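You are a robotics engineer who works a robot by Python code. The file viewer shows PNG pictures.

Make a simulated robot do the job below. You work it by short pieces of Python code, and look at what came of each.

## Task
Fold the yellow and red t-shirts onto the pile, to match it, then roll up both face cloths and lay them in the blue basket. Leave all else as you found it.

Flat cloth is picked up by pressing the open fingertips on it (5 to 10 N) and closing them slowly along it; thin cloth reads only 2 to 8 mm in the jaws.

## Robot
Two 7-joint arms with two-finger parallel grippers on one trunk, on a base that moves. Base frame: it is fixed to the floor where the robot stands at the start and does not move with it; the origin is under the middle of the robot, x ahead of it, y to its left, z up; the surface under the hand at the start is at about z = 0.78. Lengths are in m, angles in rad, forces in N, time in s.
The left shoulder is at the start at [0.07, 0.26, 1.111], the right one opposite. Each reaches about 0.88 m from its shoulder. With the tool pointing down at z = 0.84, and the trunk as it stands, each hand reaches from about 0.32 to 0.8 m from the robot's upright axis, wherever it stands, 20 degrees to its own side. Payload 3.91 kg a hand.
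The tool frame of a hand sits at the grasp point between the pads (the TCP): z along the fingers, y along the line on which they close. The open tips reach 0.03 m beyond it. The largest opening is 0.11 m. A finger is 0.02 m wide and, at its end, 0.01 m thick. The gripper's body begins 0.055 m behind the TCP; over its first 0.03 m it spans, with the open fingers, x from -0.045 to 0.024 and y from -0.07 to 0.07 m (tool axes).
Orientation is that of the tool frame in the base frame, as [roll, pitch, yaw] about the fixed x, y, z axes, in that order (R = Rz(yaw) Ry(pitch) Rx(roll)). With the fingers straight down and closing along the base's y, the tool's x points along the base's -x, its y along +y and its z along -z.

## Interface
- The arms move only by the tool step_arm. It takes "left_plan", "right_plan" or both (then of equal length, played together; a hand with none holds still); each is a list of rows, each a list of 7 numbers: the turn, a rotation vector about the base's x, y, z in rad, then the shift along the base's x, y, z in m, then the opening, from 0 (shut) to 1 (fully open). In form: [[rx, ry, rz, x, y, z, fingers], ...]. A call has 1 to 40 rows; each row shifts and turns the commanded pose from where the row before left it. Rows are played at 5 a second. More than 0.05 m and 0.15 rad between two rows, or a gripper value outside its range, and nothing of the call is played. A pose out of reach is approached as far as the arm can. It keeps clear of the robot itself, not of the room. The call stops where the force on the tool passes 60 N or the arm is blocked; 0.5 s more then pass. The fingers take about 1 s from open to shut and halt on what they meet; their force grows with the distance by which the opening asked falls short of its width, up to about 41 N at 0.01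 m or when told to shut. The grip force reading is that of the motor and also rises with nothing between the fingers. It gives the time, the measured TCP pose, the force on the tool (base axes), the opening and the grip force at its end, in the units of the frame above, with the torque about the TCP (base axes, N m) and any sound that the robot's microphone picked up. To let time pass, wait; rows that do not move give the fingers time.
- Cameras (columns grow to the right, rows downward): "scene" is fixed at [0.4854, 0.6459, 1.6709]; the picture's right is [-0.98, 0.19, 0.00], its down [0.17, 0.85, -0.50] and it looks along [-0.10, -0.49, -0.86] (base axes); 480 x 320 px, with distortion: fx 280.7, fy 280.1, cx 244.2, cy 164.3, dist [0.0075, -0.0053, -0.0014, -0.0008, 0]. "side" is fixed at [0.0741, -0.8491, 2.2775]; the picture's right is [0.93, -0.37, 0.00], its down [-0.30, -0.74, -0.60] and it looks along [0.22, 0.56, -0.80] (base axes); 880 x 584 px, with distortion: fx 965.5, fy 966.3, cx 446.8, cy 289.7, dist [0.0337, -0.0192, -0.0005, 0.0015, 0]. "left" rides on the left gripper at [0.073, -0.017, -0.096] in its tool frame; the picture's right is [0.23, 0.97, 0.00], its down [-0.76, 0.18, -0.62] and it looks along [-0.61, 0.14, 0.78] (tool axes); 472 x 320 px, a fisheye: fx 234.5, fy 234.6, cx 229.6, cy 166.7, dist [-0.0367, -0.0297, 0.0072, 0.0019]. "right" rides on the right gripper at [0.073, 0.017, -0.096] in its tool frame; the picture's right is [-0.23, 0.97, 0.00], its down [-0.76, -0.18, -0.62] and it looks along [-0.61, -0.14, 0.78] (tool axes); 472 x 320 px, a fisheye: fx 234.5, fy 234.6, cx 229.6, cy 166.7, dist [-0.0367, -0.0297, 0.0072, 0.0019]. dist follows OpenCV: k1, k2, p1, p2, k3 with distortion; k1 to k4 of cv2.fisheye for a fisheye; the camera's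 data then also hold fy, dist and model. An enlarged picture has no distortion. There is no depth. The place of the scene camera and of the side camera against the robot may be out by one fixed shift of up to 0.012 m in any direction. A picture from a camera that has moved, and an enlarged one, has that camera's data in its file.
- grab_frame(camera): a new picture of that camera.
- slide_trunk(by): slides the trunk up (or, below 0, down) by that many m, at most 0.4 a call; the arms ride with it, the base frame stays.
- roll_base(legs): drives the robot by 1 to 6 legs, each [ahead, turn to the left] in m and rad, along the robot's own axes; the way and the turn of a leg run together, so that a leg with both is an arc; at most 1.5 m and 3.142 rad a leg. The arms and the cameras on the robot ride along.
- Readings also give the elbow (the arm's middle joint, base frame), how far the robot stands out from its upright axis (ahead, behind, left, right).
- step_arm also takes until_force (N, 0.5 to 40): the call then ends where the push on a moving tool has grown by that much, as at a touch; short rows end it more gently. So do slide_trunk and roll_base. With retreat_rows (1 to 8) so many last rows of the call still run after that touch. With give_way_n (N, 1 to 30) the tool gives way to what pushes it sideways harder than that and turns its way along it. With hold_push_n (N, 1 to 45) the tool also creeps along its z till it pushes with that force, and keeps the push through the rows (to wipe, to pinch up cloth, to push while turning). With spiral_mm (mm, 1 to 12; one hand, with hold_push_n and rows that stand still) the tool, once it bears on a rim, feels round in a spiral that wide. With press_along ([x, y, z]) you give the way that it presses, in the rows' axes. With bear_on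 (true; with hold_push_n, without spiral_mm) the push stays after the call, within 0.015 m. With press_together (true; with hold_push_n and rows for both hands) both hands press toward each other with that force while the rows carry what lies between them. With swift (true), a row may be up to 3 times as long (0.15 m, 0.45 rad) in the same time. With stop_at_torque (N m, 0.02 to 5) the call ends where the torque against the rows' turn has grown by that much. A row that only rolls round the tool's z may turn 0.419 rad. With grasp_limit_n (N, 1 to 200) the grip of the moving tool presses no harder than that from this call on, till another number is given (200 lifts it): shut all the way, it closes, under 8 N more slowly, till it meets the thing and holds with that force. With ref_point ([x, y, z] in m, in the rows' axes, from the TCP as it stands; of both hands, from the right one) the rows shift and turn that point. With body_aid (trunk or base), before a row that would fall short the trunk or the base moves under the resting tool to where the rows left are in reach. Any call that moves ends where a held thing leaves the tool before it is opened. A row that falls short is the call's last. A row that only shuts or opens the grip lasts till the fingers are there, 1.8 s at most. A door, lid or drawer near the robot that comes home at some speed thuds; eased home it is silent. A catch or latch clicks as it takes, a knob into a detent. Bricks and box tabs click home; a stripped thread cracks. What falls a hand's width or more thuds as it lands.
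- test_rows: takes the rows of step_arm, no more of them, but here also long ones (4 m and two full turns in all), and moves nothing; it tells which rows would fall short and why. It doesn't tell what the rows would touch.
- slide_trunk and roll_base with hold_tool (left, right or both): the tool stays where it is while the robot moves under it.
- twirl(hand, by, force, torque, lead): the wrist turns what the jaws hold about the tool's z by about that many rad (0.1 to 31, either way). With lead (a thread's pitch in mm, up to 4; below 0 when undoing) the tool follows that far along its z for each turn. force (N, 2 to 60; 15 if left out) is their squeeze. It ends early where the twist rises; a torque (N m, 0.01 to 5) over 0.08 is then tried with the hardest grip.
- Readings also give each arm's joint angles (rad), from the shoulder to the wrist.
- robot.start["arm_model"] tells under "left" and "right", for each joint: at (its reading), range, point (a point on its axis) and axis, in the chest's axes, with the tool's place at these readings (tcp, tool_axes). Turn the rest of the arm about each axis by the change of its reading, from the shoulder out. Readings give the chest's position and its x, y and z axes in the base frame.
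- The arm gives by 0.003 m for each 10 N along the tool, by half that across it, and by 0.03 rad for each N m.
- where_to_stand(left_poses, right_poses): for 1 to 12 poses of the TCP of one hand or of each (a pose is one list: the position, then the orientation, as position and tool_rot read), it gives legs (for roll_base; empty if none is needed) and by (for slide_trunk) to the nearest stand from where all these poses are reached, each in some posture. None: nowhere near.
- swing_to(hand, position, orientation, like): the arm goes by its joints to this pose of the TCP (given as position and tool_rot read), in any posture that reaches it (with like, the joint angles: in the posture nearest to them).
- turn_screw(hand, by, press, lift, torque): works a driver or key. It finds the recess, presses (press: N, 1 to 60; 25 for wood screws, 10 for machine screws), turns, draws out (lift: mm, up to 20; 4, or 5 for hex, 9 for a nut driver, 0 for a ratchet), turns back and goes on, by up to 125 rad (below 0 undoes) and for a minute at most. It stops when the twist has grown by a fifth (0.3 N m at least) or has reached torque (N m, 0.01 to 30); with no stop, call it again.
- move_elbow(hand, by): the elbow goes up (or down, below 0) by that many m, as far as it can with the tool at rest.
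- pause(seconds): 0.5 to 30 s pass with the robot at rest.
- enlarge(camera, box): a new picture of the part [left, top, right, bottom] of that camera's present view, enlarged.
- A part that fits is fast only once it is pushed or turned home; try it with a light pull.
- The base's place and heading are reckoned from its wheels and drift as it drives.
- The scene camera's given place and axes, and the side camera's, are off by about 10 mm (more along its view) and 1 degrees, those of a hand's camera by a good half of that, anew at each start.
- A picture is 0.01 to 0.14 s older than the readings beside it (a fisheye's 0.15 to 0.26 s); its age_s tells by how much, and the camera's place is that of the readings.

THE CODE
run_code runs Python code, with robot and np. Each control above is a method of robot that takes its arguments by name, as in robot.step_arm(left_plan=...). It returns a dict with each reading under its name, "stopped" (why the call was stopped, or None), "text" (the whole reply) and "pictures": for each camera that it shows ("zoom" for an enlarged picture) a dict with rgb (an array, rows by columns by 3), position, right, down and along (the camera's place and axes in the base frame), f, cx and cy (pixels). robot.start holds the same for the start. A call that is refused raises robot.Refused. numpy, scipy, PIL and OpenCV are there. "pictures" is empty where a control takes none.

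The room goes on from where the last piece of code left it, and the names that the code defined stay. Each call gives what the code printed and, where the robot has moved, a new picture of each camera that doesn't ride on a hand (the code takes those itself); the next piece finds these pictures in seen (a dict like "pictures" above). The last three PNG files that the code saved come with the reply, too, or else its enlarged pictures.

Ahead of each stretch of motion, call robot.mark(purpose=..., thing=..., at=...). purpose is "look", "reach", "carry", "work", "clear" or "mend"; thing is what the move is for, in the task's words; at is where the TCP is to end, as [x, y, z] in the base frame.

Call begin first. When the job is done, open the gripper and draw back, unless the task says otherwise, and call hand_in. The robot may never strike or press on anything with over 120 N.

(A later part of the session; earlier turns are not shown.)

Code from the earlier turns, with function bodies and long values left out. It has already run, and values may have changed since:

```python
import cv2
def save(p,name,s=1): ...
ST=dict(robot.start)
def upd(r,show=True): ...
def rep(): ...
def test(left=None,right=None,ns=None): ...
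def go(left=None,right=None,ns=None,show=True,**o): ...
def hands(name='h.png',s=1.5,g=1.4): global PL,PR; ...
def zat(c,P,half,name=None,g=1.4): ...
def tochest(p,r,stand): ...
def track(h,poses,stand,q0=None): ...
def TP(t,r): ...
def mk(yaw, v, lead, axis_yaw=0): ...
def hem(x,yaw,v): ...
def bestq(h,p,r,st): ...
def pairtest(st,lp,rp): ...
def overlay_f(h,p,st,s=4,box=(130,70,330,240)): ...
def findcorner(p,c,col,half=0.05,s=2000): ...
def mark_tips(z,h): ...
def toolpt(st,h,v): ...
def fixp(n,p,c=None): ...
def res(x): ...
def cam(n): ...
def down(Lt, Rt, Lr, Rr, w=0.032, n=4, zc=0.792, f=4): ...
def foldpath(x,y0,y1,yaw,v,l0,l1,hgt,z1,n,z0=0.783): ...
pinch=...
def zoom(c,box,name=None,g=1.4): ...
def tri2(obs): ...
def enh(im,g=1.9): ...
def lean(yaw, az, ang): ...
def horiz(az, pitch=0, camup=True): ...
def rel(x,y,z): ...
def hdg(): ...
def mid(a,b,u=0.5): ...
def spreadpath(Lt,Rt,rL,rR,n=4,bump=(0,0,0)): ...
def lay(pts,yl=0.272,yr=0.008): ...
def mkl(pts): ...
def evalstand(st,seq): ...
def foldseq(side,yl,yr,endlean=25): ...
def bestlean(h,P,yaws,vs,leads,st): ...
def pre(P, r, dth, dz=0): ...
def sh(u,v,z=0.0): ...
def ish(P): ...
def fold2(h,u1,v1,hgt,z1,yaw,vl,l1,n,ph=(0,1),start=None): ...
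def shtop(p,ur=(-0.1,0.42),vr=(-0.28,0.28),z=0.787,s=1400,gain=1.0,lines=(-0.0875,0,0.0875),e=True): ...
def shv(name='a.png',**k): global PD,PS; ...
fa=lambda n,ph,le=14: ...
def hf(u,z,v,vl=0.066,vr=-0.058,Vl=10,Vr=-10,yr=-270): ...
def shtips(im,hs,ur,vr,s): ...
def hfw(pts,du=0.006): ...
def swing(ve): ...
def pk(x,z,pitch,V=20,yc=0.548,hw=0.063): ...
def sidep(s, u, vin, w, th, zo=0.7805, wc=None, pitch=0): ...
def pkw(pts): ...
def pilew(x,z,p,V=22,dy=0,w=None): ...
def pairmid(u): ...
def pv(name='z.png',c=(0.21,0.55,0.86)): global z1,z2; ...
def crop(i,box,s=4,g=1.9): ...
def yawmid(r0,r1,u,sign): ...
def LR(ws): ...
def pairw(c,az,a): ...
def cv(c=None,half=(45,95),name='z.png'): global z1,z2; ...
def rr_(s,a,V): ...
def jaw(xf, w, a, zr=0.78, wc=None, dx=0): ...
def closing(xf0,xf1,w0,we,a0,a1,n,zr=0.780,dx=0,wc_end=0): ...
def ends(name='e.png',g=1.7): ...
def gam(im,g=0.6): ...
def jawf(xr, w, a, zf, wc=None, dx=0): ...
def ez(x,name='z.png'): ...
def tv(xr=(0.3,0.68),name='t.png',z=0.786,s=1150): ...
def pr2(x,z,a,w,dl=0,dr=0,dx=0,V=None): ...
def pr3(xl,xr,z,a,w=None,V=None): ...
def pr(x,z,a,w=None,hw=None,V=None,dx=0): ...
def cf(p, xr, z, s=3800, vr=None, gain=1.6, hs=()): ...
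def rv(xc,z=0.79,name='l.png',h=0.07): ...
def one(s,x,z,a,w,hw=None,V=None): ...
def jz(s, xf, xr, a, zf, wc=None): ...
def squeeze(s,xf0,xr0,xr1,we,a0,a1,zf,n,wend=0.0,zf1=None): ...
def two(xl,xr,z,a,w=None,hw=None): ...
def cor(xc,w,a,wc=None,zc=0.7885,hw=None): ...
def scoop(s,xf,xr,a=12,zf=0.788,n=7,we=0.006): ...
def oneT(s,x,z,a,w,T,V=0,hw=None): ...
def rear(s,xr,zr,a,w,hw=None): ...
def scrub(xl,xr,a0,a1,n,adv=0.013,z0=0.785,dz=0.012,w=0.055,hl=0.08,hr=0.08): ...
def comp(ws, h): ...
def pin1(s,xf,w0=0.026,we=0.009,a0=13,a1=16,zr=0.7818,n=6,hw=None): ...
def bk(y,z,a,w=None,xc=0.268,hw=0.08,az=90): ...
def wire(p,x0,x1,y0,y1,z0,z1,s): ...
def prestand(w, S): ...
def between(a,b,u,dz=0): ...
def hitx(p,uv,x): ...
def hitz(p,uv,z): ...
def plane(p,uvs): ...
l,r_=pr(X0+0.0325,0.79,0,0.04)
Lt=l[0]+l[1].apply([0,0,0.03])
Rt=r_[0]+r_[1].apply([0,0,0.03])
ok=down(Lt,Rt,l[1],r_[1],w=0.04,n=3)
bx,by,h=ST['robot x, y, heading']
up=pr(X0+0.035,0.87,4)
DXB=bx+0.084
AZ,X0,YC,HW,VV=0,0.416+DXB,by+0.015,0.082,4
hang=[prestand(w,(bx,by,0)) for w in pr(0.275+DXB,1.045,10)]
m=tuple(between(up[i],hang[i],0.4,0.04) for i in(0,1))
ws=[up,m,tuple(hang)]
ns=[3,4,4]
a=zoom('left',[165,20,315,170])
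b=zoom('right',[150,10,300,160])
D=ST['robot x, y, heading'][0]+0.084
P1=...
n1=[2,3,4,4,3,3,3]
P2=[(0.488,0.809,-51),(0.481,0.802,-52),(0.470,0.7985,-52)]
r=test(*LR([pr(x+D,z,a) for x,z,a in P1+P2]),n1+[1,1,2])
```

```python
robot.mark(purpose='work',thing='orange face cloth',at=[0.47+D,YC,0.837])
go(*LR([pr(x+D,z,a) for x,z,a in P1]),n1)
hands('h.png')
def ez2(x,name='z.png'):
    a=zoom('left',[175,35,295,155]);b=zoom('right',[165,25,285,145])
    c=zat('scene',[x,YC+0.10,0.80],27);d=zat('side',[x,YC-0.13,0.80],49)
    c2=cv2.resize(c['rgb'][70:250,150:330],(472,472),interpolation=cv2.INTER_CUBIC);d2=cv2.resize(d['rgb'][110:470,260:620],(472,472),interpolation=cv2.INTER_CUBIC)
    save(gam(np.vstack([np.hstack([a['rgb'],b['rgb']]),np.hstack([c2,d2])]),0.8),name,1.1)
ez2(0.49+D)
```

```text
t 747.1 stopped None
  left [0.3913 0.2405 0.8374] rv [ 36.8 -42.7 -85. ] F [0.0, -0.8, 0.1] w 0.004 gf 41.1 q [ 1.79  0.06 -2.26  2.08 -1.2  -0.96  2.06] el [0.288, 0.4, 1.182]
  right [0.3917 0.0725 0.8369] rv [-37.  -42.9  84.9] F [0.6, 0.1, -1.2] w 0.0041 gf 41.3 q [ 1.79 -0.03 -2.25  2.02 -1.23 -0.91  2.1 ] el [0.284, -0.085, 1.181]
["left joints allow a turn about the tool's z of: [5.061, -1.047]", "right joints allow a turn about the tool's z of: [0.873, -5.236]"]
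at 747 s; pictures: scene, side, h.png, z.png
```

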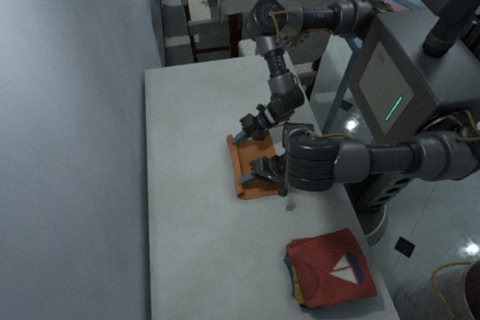

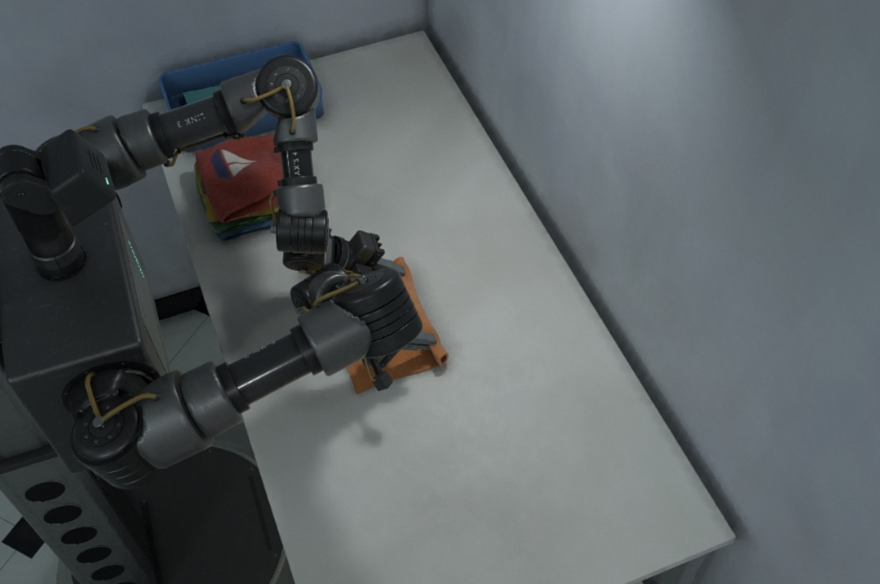

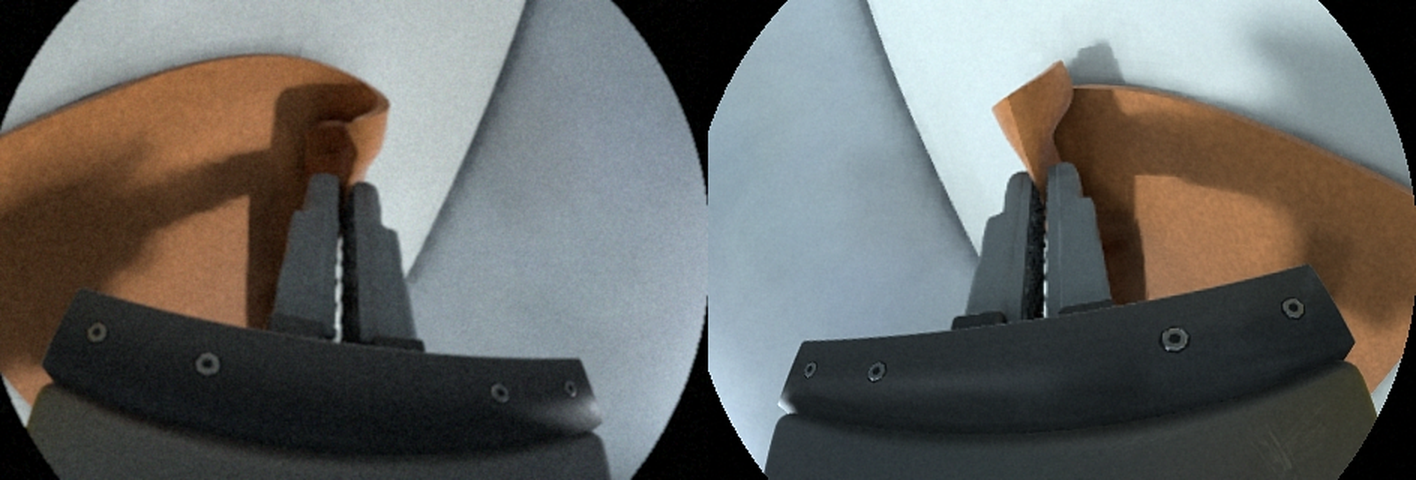

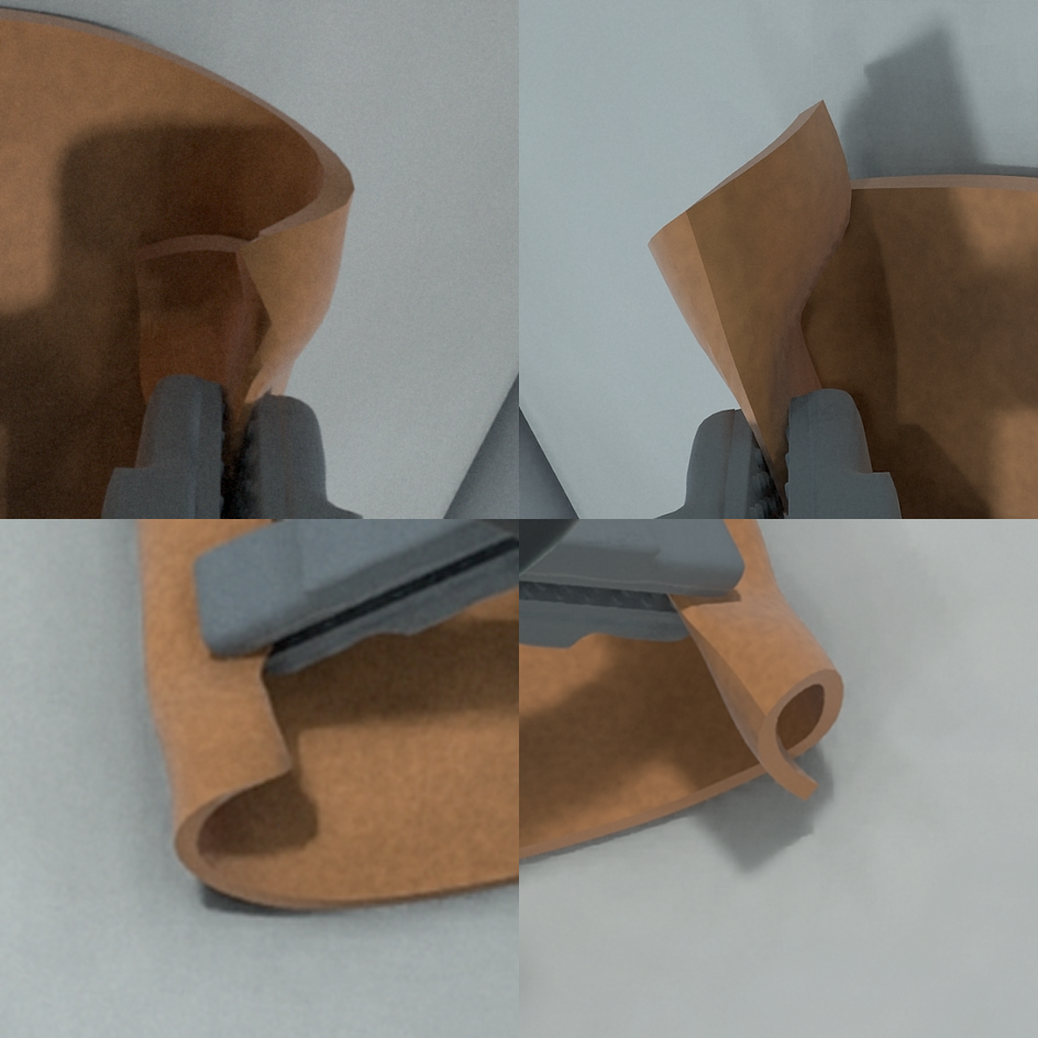

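```python
go(*LR([pr(x+D,z,a) for x,z,a in P2]),[2,2,2])
hands('h.png');ez2(0.48+D)
```

```text
t 748.8 stopped None
  left [0.372 0.241 0.817] rv [ 37.9 -43.7 -85.1] F [-0.2, -1.1, 0.7] w 0.004 gf 41.5 q [ 1.75 -0.03 -2.34  2.11 -1.31 -1.03  2.28] el [0.289, 0.366, 1.165]
  right [0.3717 0.0725 0.8164] rv [-37.6 -43.6  85. ] F [0.4, 0.5, -1.0] w 0.0041 gf 41.0 q [ 1.74 -0.11 -2.31  2.04 -1.32 -0.97  2.29] el [0.283, -0.055, 1.164]
["left joints allow a turn about the tool's z of: [5.236, -0.698]", "right joints allow a turn about the tool's z of: [0.698, -5.411]"]
at 749 s; pictures: scene, side, h.png, z.png
```

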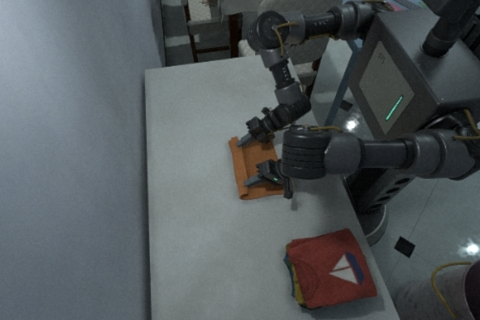

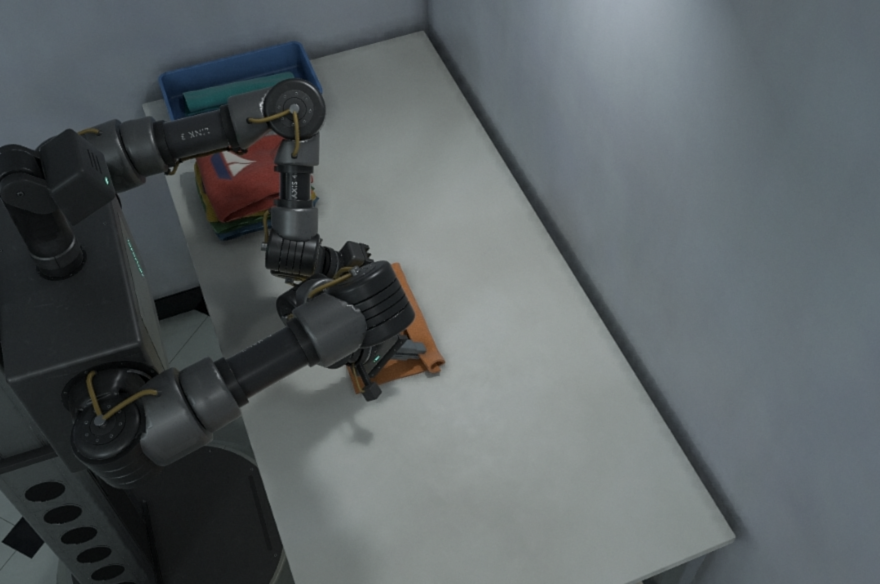

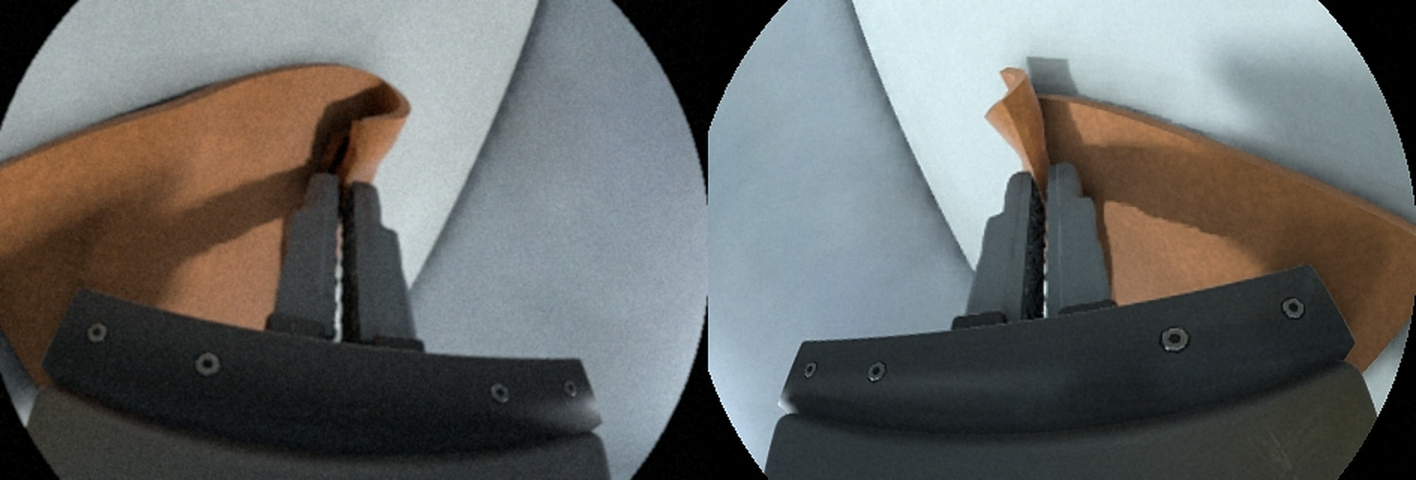

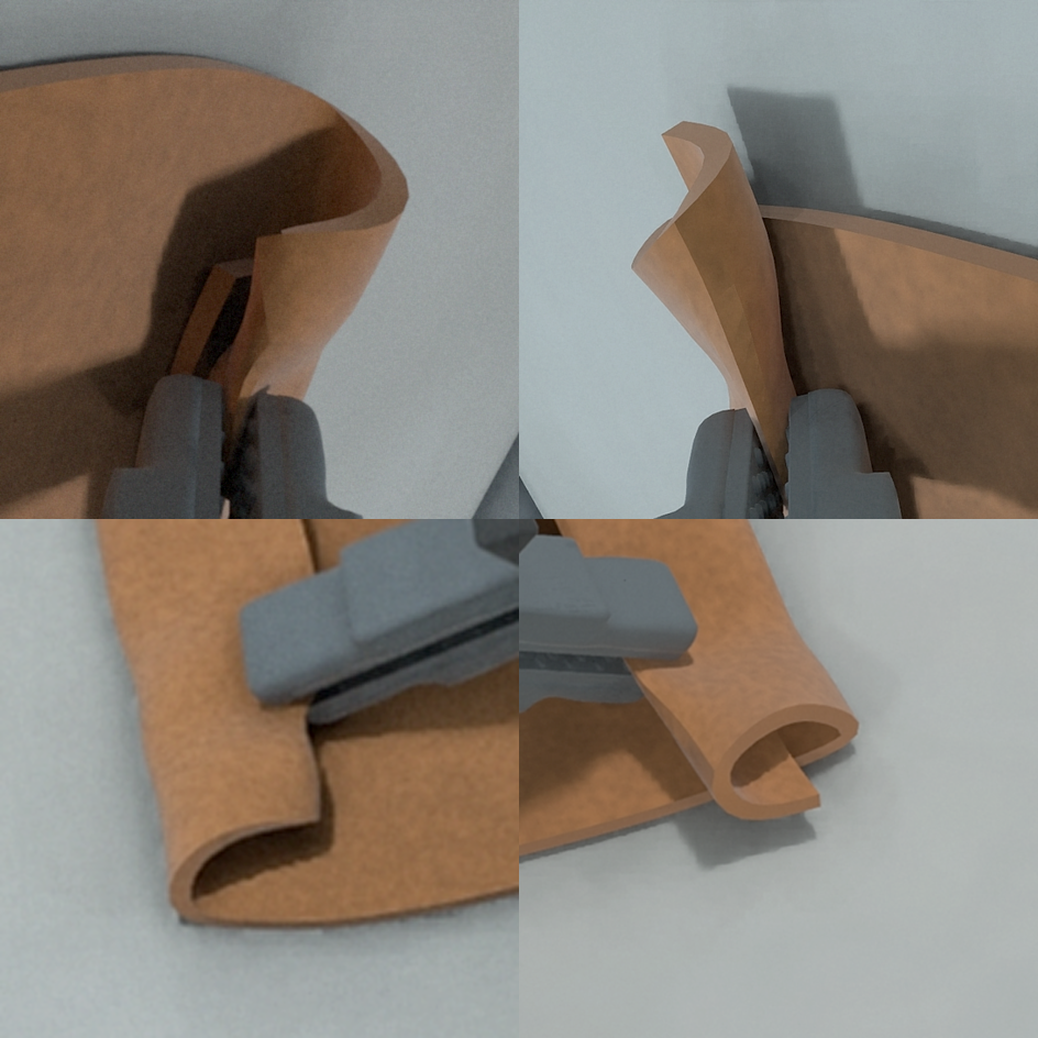

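```python
x=0.470+D
ws=[pr(x+0.005,0.8055,-52,0.02),pr(x-0.01,0.8065,-51,0.022),pr(x-0.013,0.821,-40,0.026),pr(x+0.003,0.829,-12,0.03),pr(x+0.019,0.824,8,0.03)];ns=[3,2,2,4,3]
robot.mark(purpose='reach',thing='orange face cloth',at=[x+0.022,YC,0.85])
r=test(*LR(ws),ns)
if 'every row' in r['text']:
    go(*LR(ws),ns);hands('h.png');rv(0.47+D,z=0.795,h=0.06);ez2(0.48+D)
```

```text
{'left_plan': (np.float64(0.0104), np.float64(0.123), 14), 'right_plan': (np.float64(0.0104), np.float64(0.123), 14)}
every row is in reach
t 752.1 stopped None
  left [0.4179 0.239  0.8534] rv [ -6.    6.2 -90.1] F [-0.4, 1.2, -0.3] w 0.0301 gf 0.0 q [ 1.84  0.06 -2.18  1.3  -1.11  0.55  1.24] el [0.283, 0.396, 1.204]
  right [0.4177 0.0741 0.8538] rv [ 6.1  6.2 90.1] F [0.0, 0.6, -0.1] w 0.0302 gf 0.0 q [ 1.83 -0.02 -2.16  1.22 -1.13  0.57  1.24] el [0.281, -0.086, 1.198]
["left joints allow a turn about the tool's z of: [4.538, -1.92]", "right joints allow a turn about the tool's z of: [1.92, -4.538]"]
at 752 s; pictures: scene, side, h.png, l.png, z.png
```

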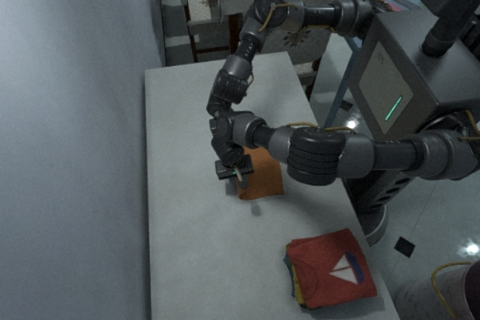

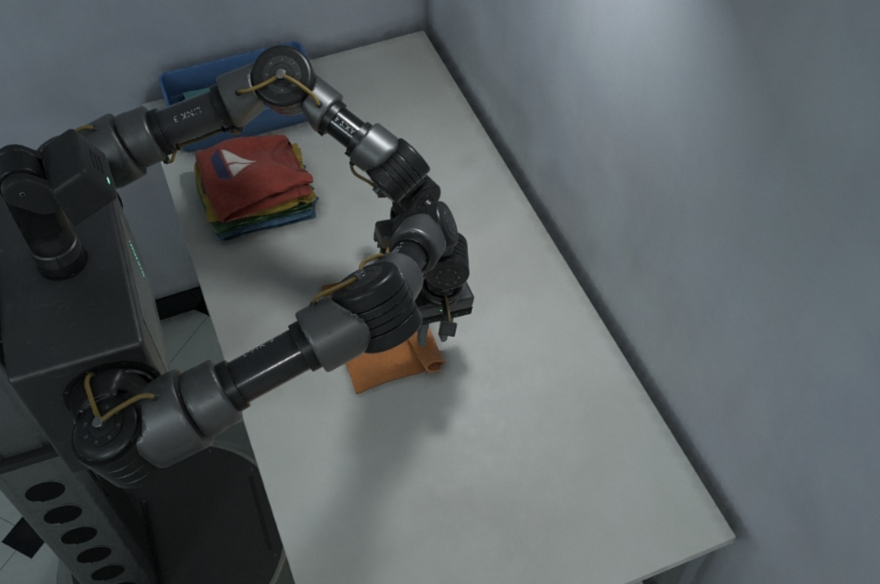

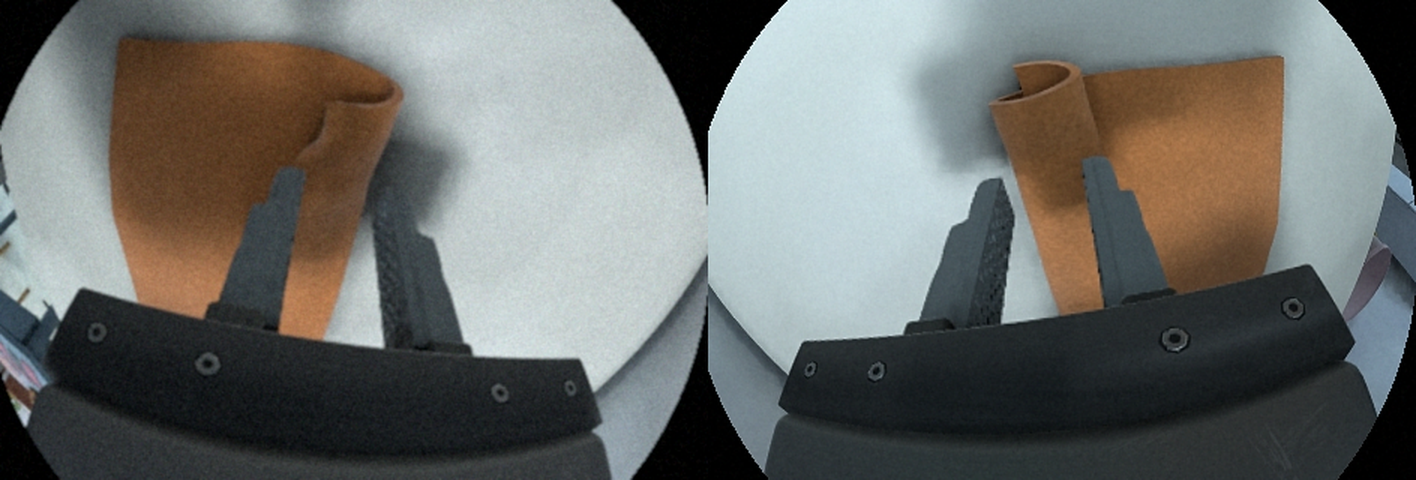

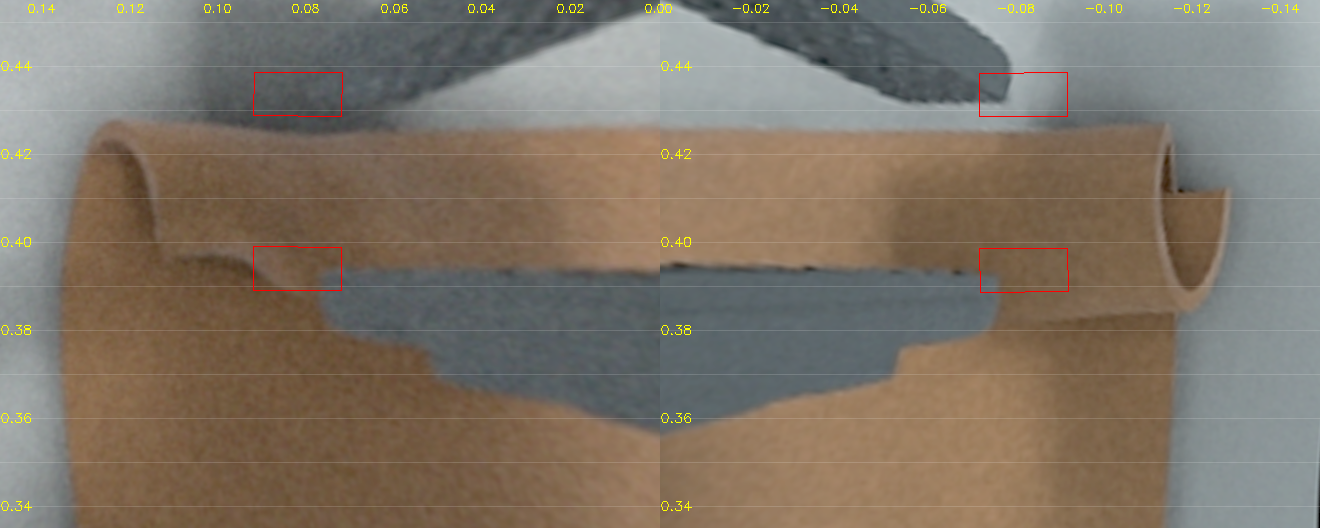

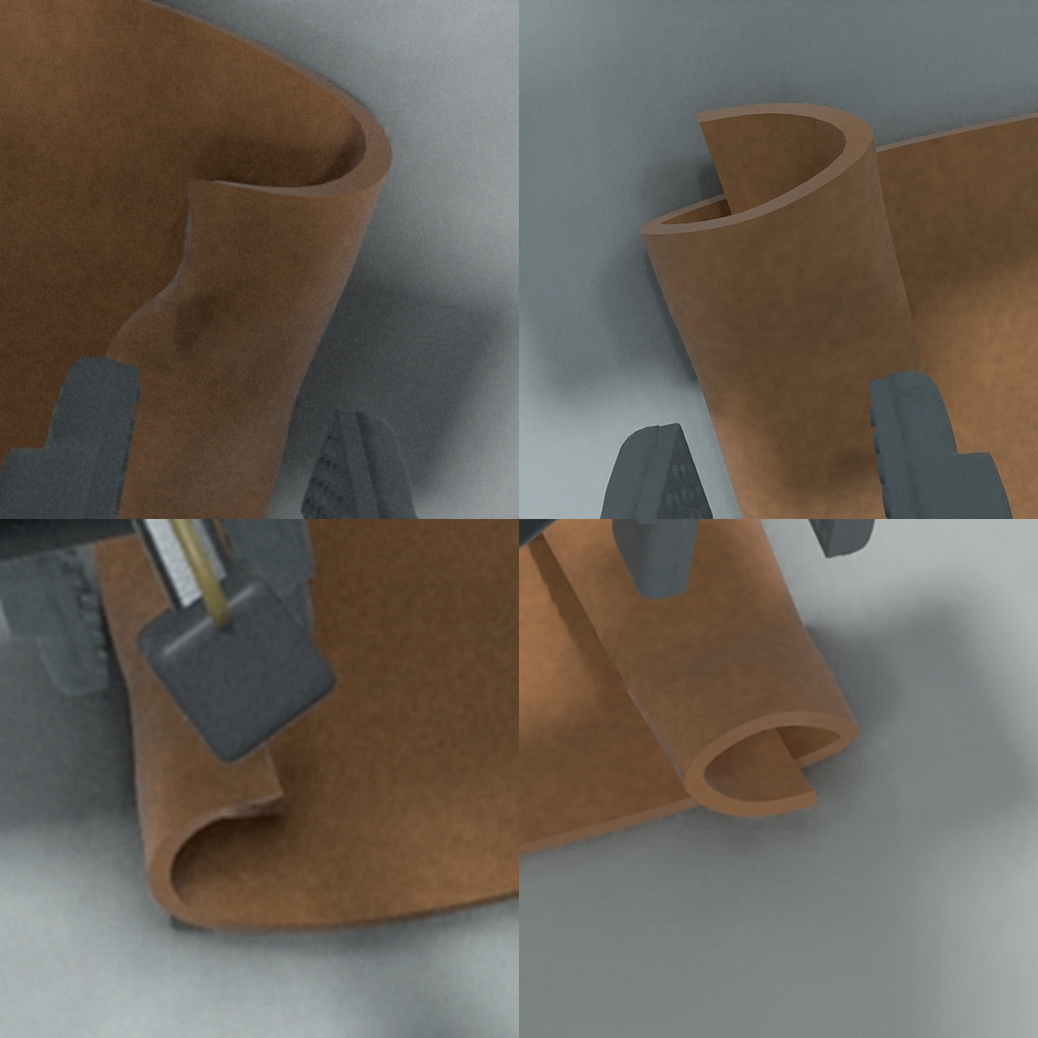

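```python
import linecache,re
ks=sorted([k for k in linecache.cache if re.match(r'code\d+',str(k))],key=lambda k:int(k[4:]))
print(ks[-45:])
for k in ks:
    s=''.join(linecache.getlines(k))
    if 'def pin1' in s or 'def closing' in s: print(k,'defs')
```

```text
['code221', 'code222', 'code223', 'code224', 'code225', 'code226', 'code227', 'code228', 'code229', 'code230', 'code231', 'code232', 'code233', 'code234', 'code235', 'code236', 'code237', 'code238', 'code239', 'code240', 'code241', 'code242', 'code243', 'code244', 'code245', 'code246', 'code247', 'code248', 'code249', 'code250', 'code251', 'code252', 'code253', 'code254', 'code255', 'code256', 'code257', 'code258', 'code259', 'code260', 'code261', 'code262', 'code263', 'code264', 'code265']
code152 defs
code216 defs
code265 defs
at 752 s; pictures: none, as the robot has not moved
```

```python
L,ns=pin1(1,0.4005,w0=0.030,we=0.007,a0=10,a1=15,zr=0.7813,n=7,hw=0.080)
R,ns=pin1(-1,0.402,w0=0.029,we=0.007,a0=10,a1=15,zr=0.7813,n=7,hw=0.082)
robot.mark(purpose='work',thing='orange face cloth',at=[0.413,YC,0.815])
r=test(L,R,ns)
if 'every row' in r['text']:
    go(L,R,ns);hands();rv(0.38,0.79,h=0.06);ez2(0.41)
```

```text
{'left_plan': (np.float64(0.0122), np.float64(0.027), 11), 'right_plan': (np.float64(0.0126), np.float64(0.028), 11)}
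every row is in reach
t 759.6 stopped None
  left [0.414  0.2354 0.8179] rv [-12.1  11.6 -89.4] F [2.0, -1.7, 6.8] w 0.0052 gf 25.4 q [ 1.75 -0.02 -2.25  1.11 -1.13  0.7   1.13] el [0.289, 0.369, 1.167]
  right [0.4153 0.076  0.818 ] rv [11.9 11.7 89.4] F [0.9, 2.3, 7.0] w 0.0076 gf 13.4 q [ 1.73 -0.11 -2.26  1.01 -1.15  0.74  1.12] el [0.284, -0.055, 1.16]
["left joints allow a turn about the tool's z of: [4.363, -2.094]", "right joints allow a turn about the tool's z of: [2.094, -4.363]"]
at 760 s; pictures: scene, side, h.png, l.png, z.png
```

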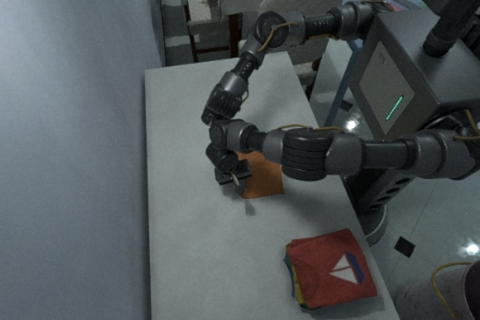

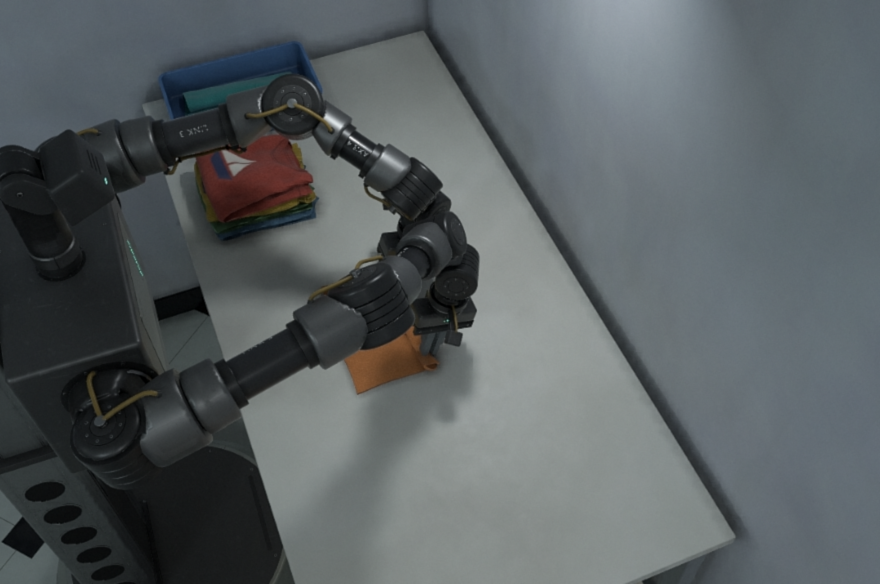

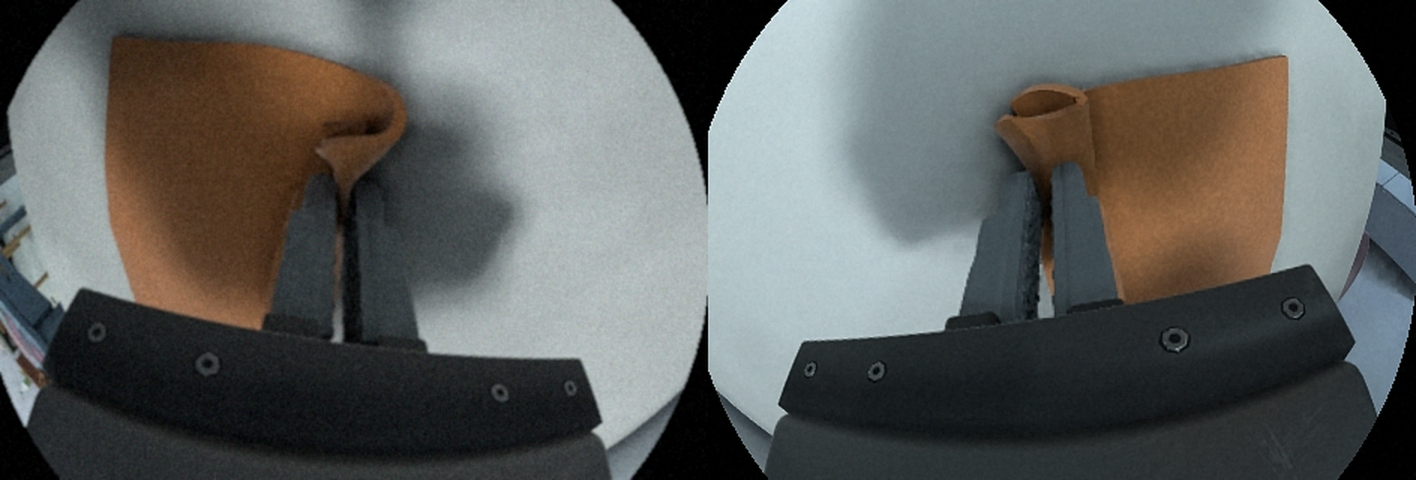

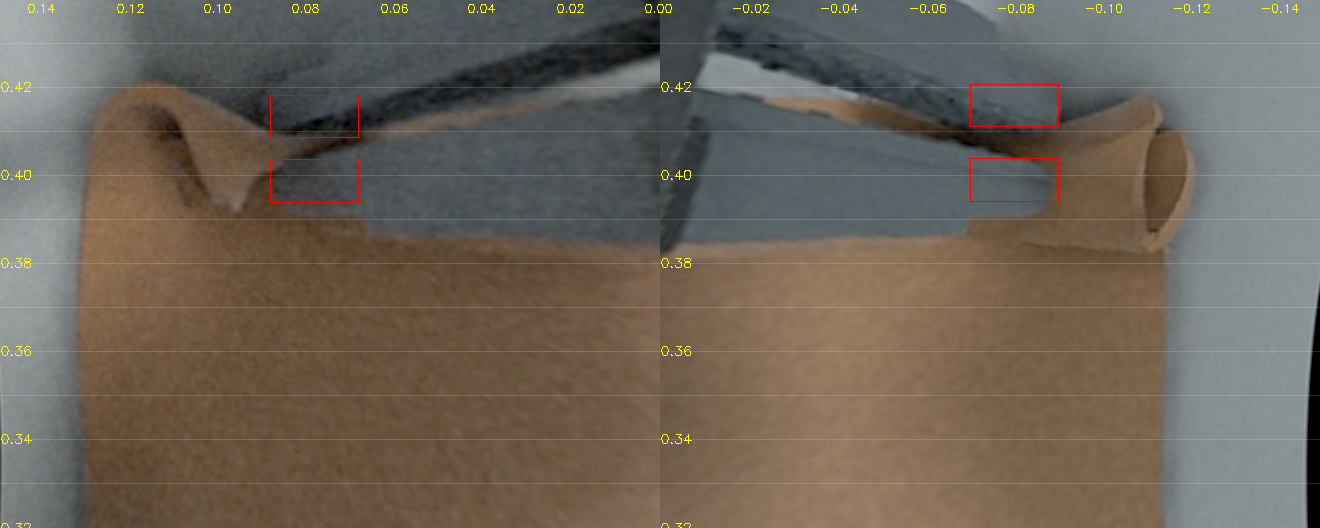

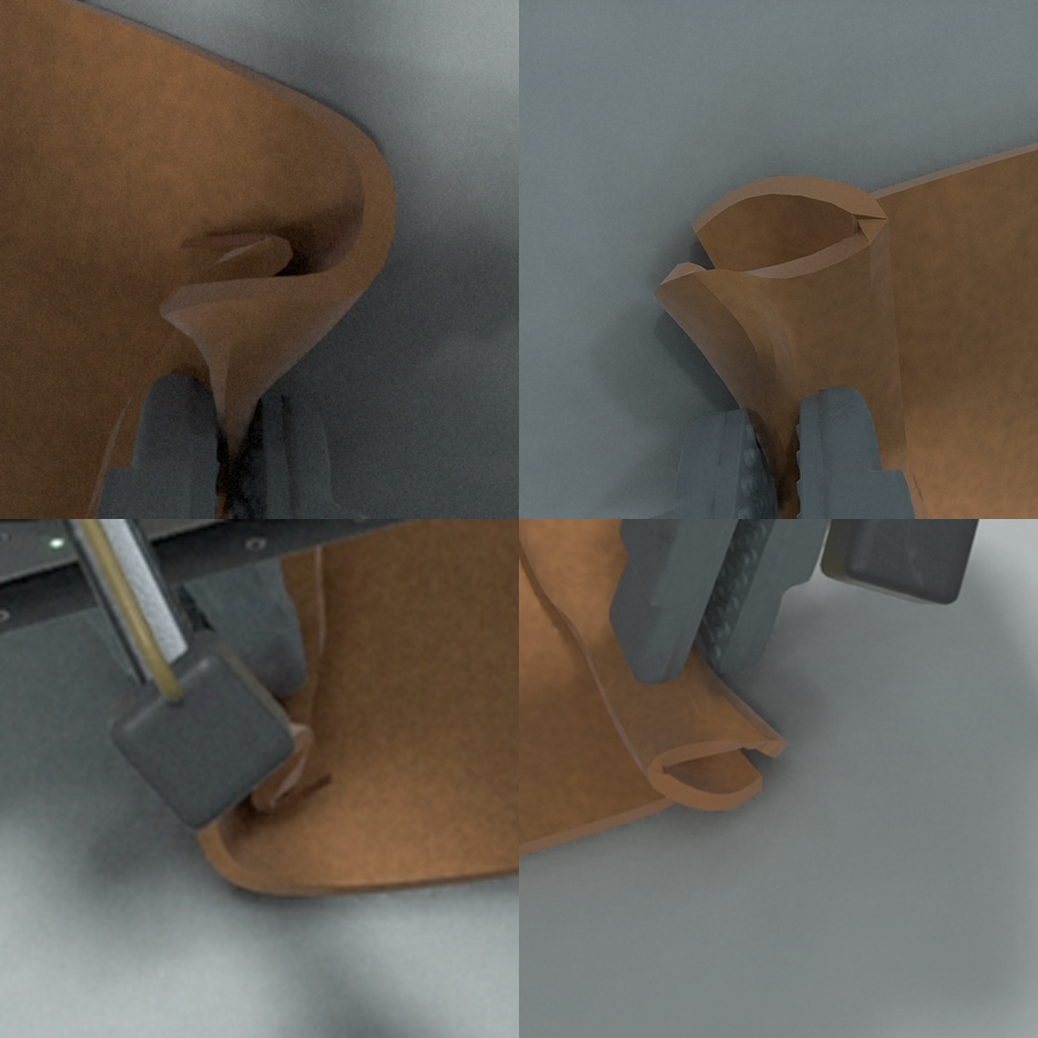

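```python
HW=0.081
P=[(0.409,0.805,14),(0.417,0.82,8),(0.428,0.823,-10),(0.426,0.819,-30),(0.418,0.815,-51)]
L=comp([one(1,x,z,a,0,0.080) for x,z,a in P],'left');R=comp([one(-1,x+0.001,z,a,0,0.082) for x,z,a in P],'right');ns=[2,2,3,3,3]
r=test(L,R,ns)
if 'every row' in r['text']:
    go(L,R,ns);hands();ez2(0.42);cv([0.40,YC,0.80],(36,80),'c.png')
```

```text
{'left_plan': (np.float64(0.0098), np.float64(0.122), 13), 'right_plan': (np.float64(0.0098), np.float64(0.122), 13)}
every row is in reach
t 762.7 stopped None
  left [0.3935 0.2393 0.8335] rv [ 37.2 -42.7 -85. ] F [-0.4, -0.7, 0.2] w 0.0041 gf 41.1 q [ 1.76  0.08 -2.24  2.06 -1.23 -0.97  2.04] el [0.289, 0.4039, 1.172]
  right [0.3948 0.072  0.8335] rv [-37.  -42.5  85.1] F [0.8, 0.1, -1.4] w 0.0034 gf 41.1 q [ 1.8  -0.04 -2.27  2.   -1.18 -0.9   2.08] el [0.2839, -0.083, 1.183]
["left joints allow a turn about the tool's z of: [5.061, -1.047]", "right joints allow a turn about the tool's z of: [1.047, -5.236]"]
at 763 s; pictures: scene, side, h.png, z.png, c.png
```

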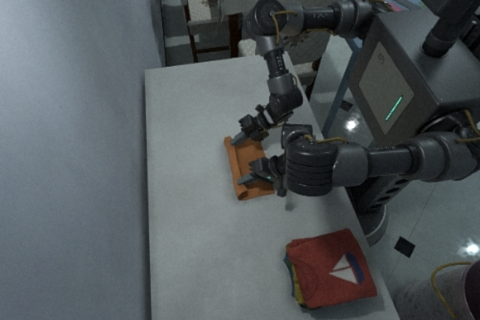

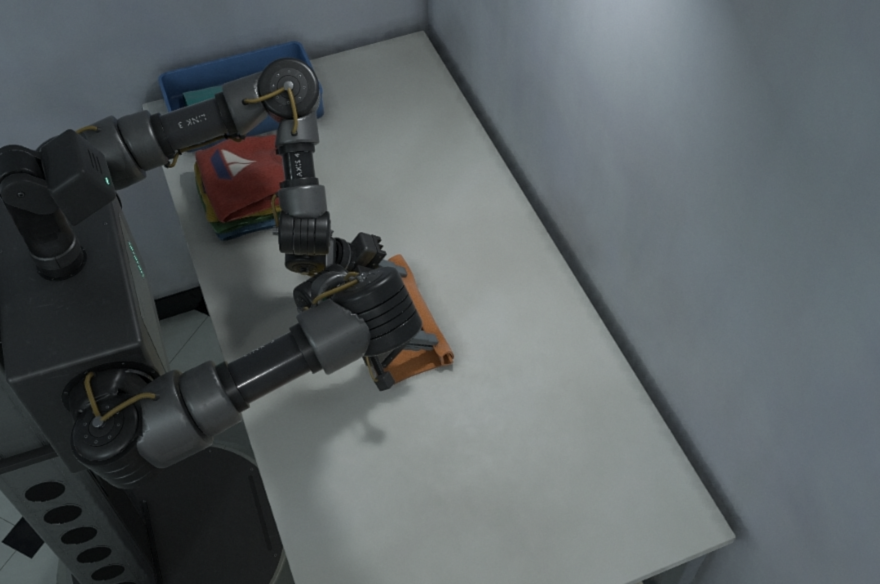

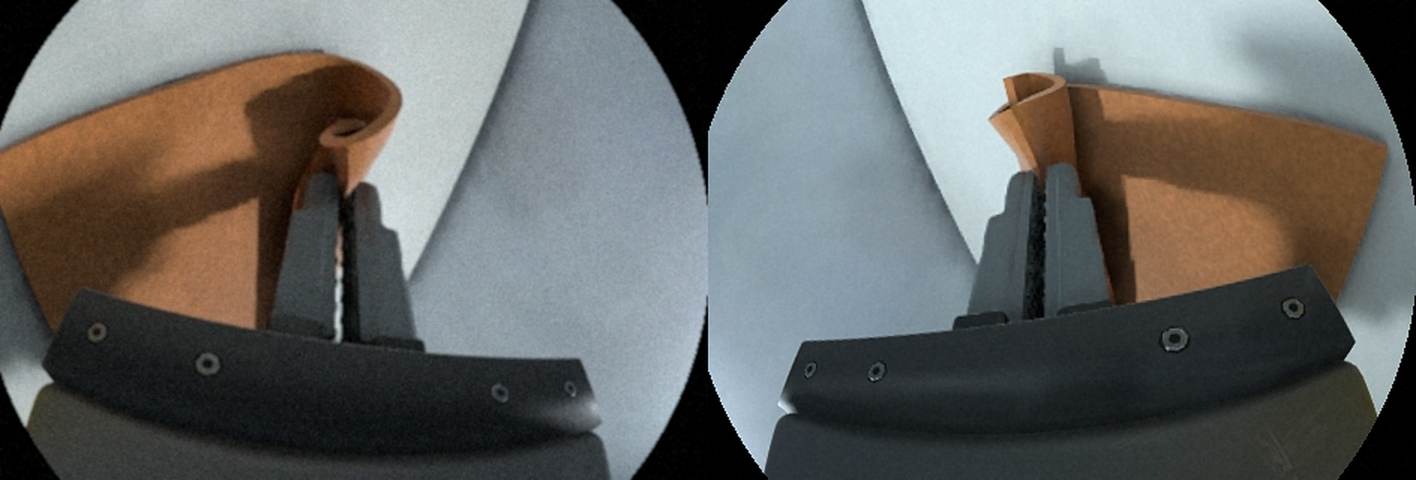

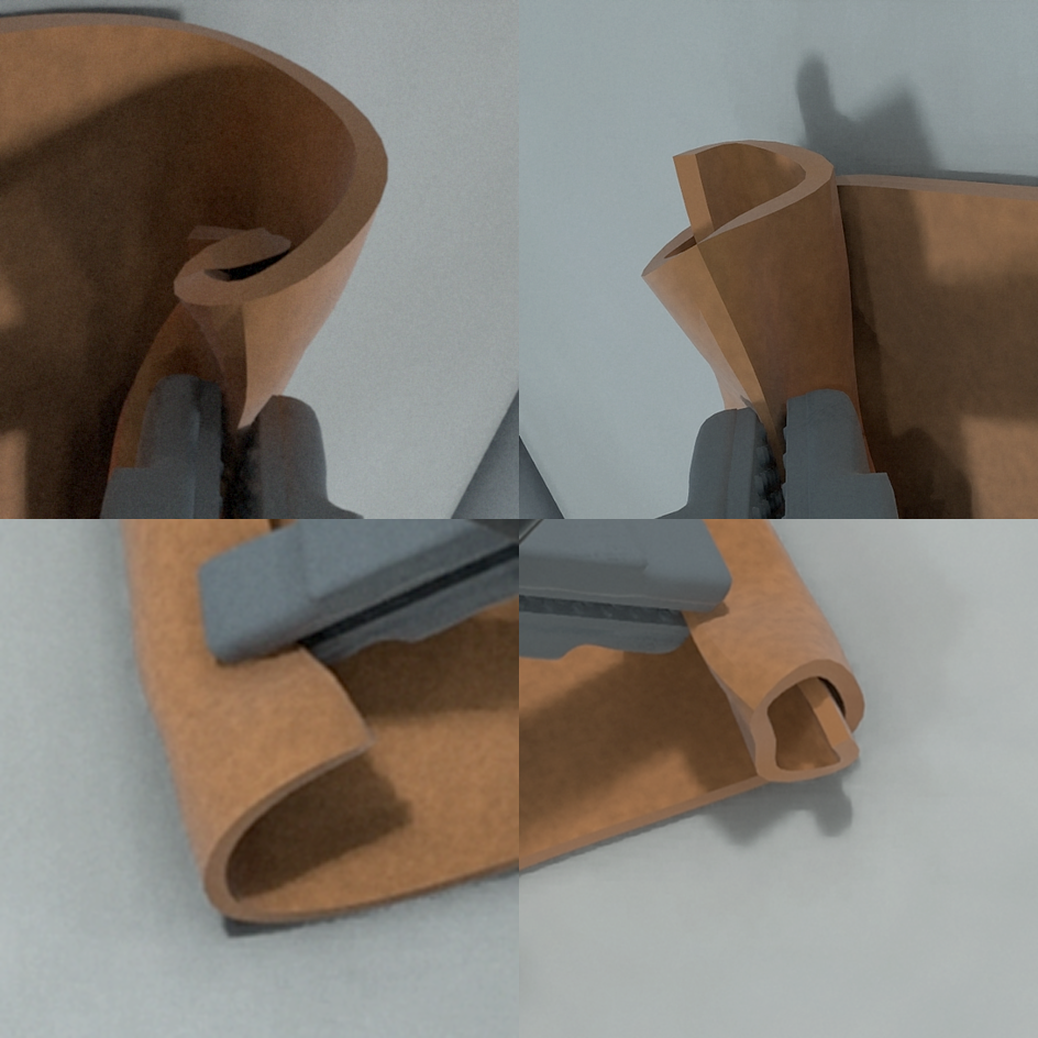

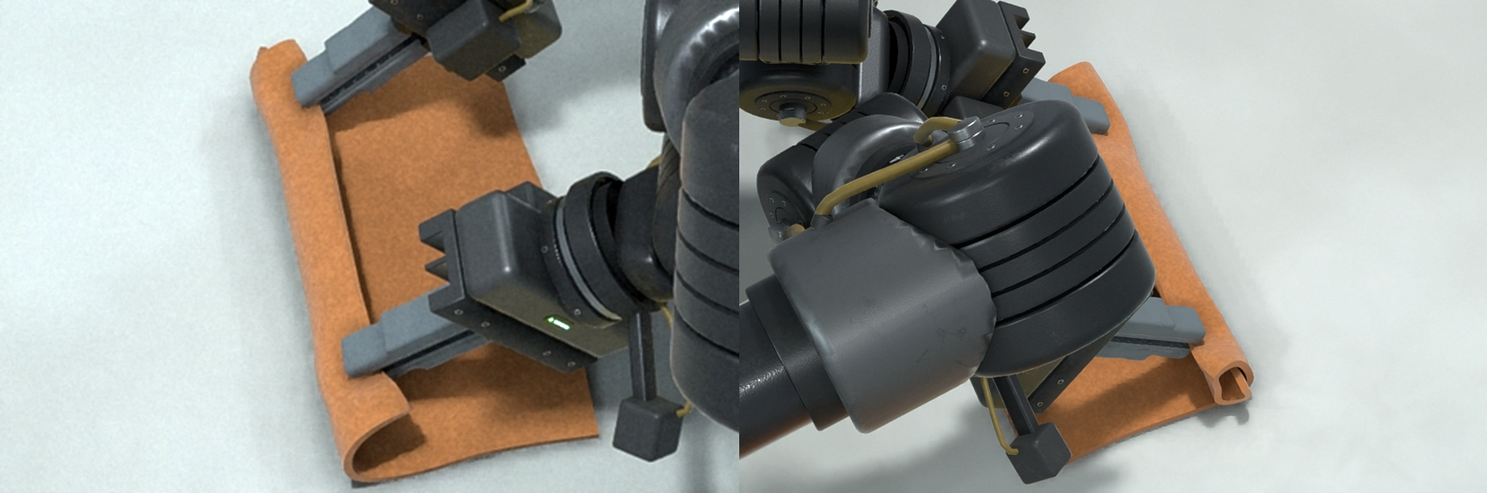

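```python
P=[(0.415,0.807,-51),(0.407,0.802,-51),(0.397,0.800,-51)]
L=[one(1,x-0.001,z,a,0,0.080) for x,z,a in P];R=[one(-1,x+0.001,z,a,0,0.082) for x,z,a in P];ns=[2,2,2]
r=test(L,R,ns)
if 'every row' in r['text']:
    go(L,R,ns);hands();ez2(0.405);cv([0.39,YC,0.80],(36,80),'c.png')
```

```text
{'left_plan': (np.float64(0.0053), np.float64(0.002), 6), 'right_plan': (np.float64(0.0053), np.float64(0.003), 6)}
every row is in reach
t 764.4 stopped None
  left [0.3737 0.2393 0.8182] rv [ 36.9 -42.7 -85.5] F [-0.1, -0.3, 0.7] w 0.0041 gf 41.0 q [ 1.73  0.03 -2.26  2.1  -1.32 -1.01  2.18] el [0.291, 0.386, 1.157]
  right [0.3752 0.0723 0.8183] rv [-37.  -43.1  84.8] F [0.2, -0.2, -1.2] w 0.0034 gf 41.3 q [ 1.75 -0.09 -2.29  2.04 -1.29 -0.95  2.24] el [0.284, -0.064, 1.166]
["left joints allow a turn about the tool's z of: [5.236, -0.873]", "right joints allow a turn about the tool's z of: [0.873, -5.236]"]
at 764 s; pictures: scene, side, h.png, z.png, c.png
```

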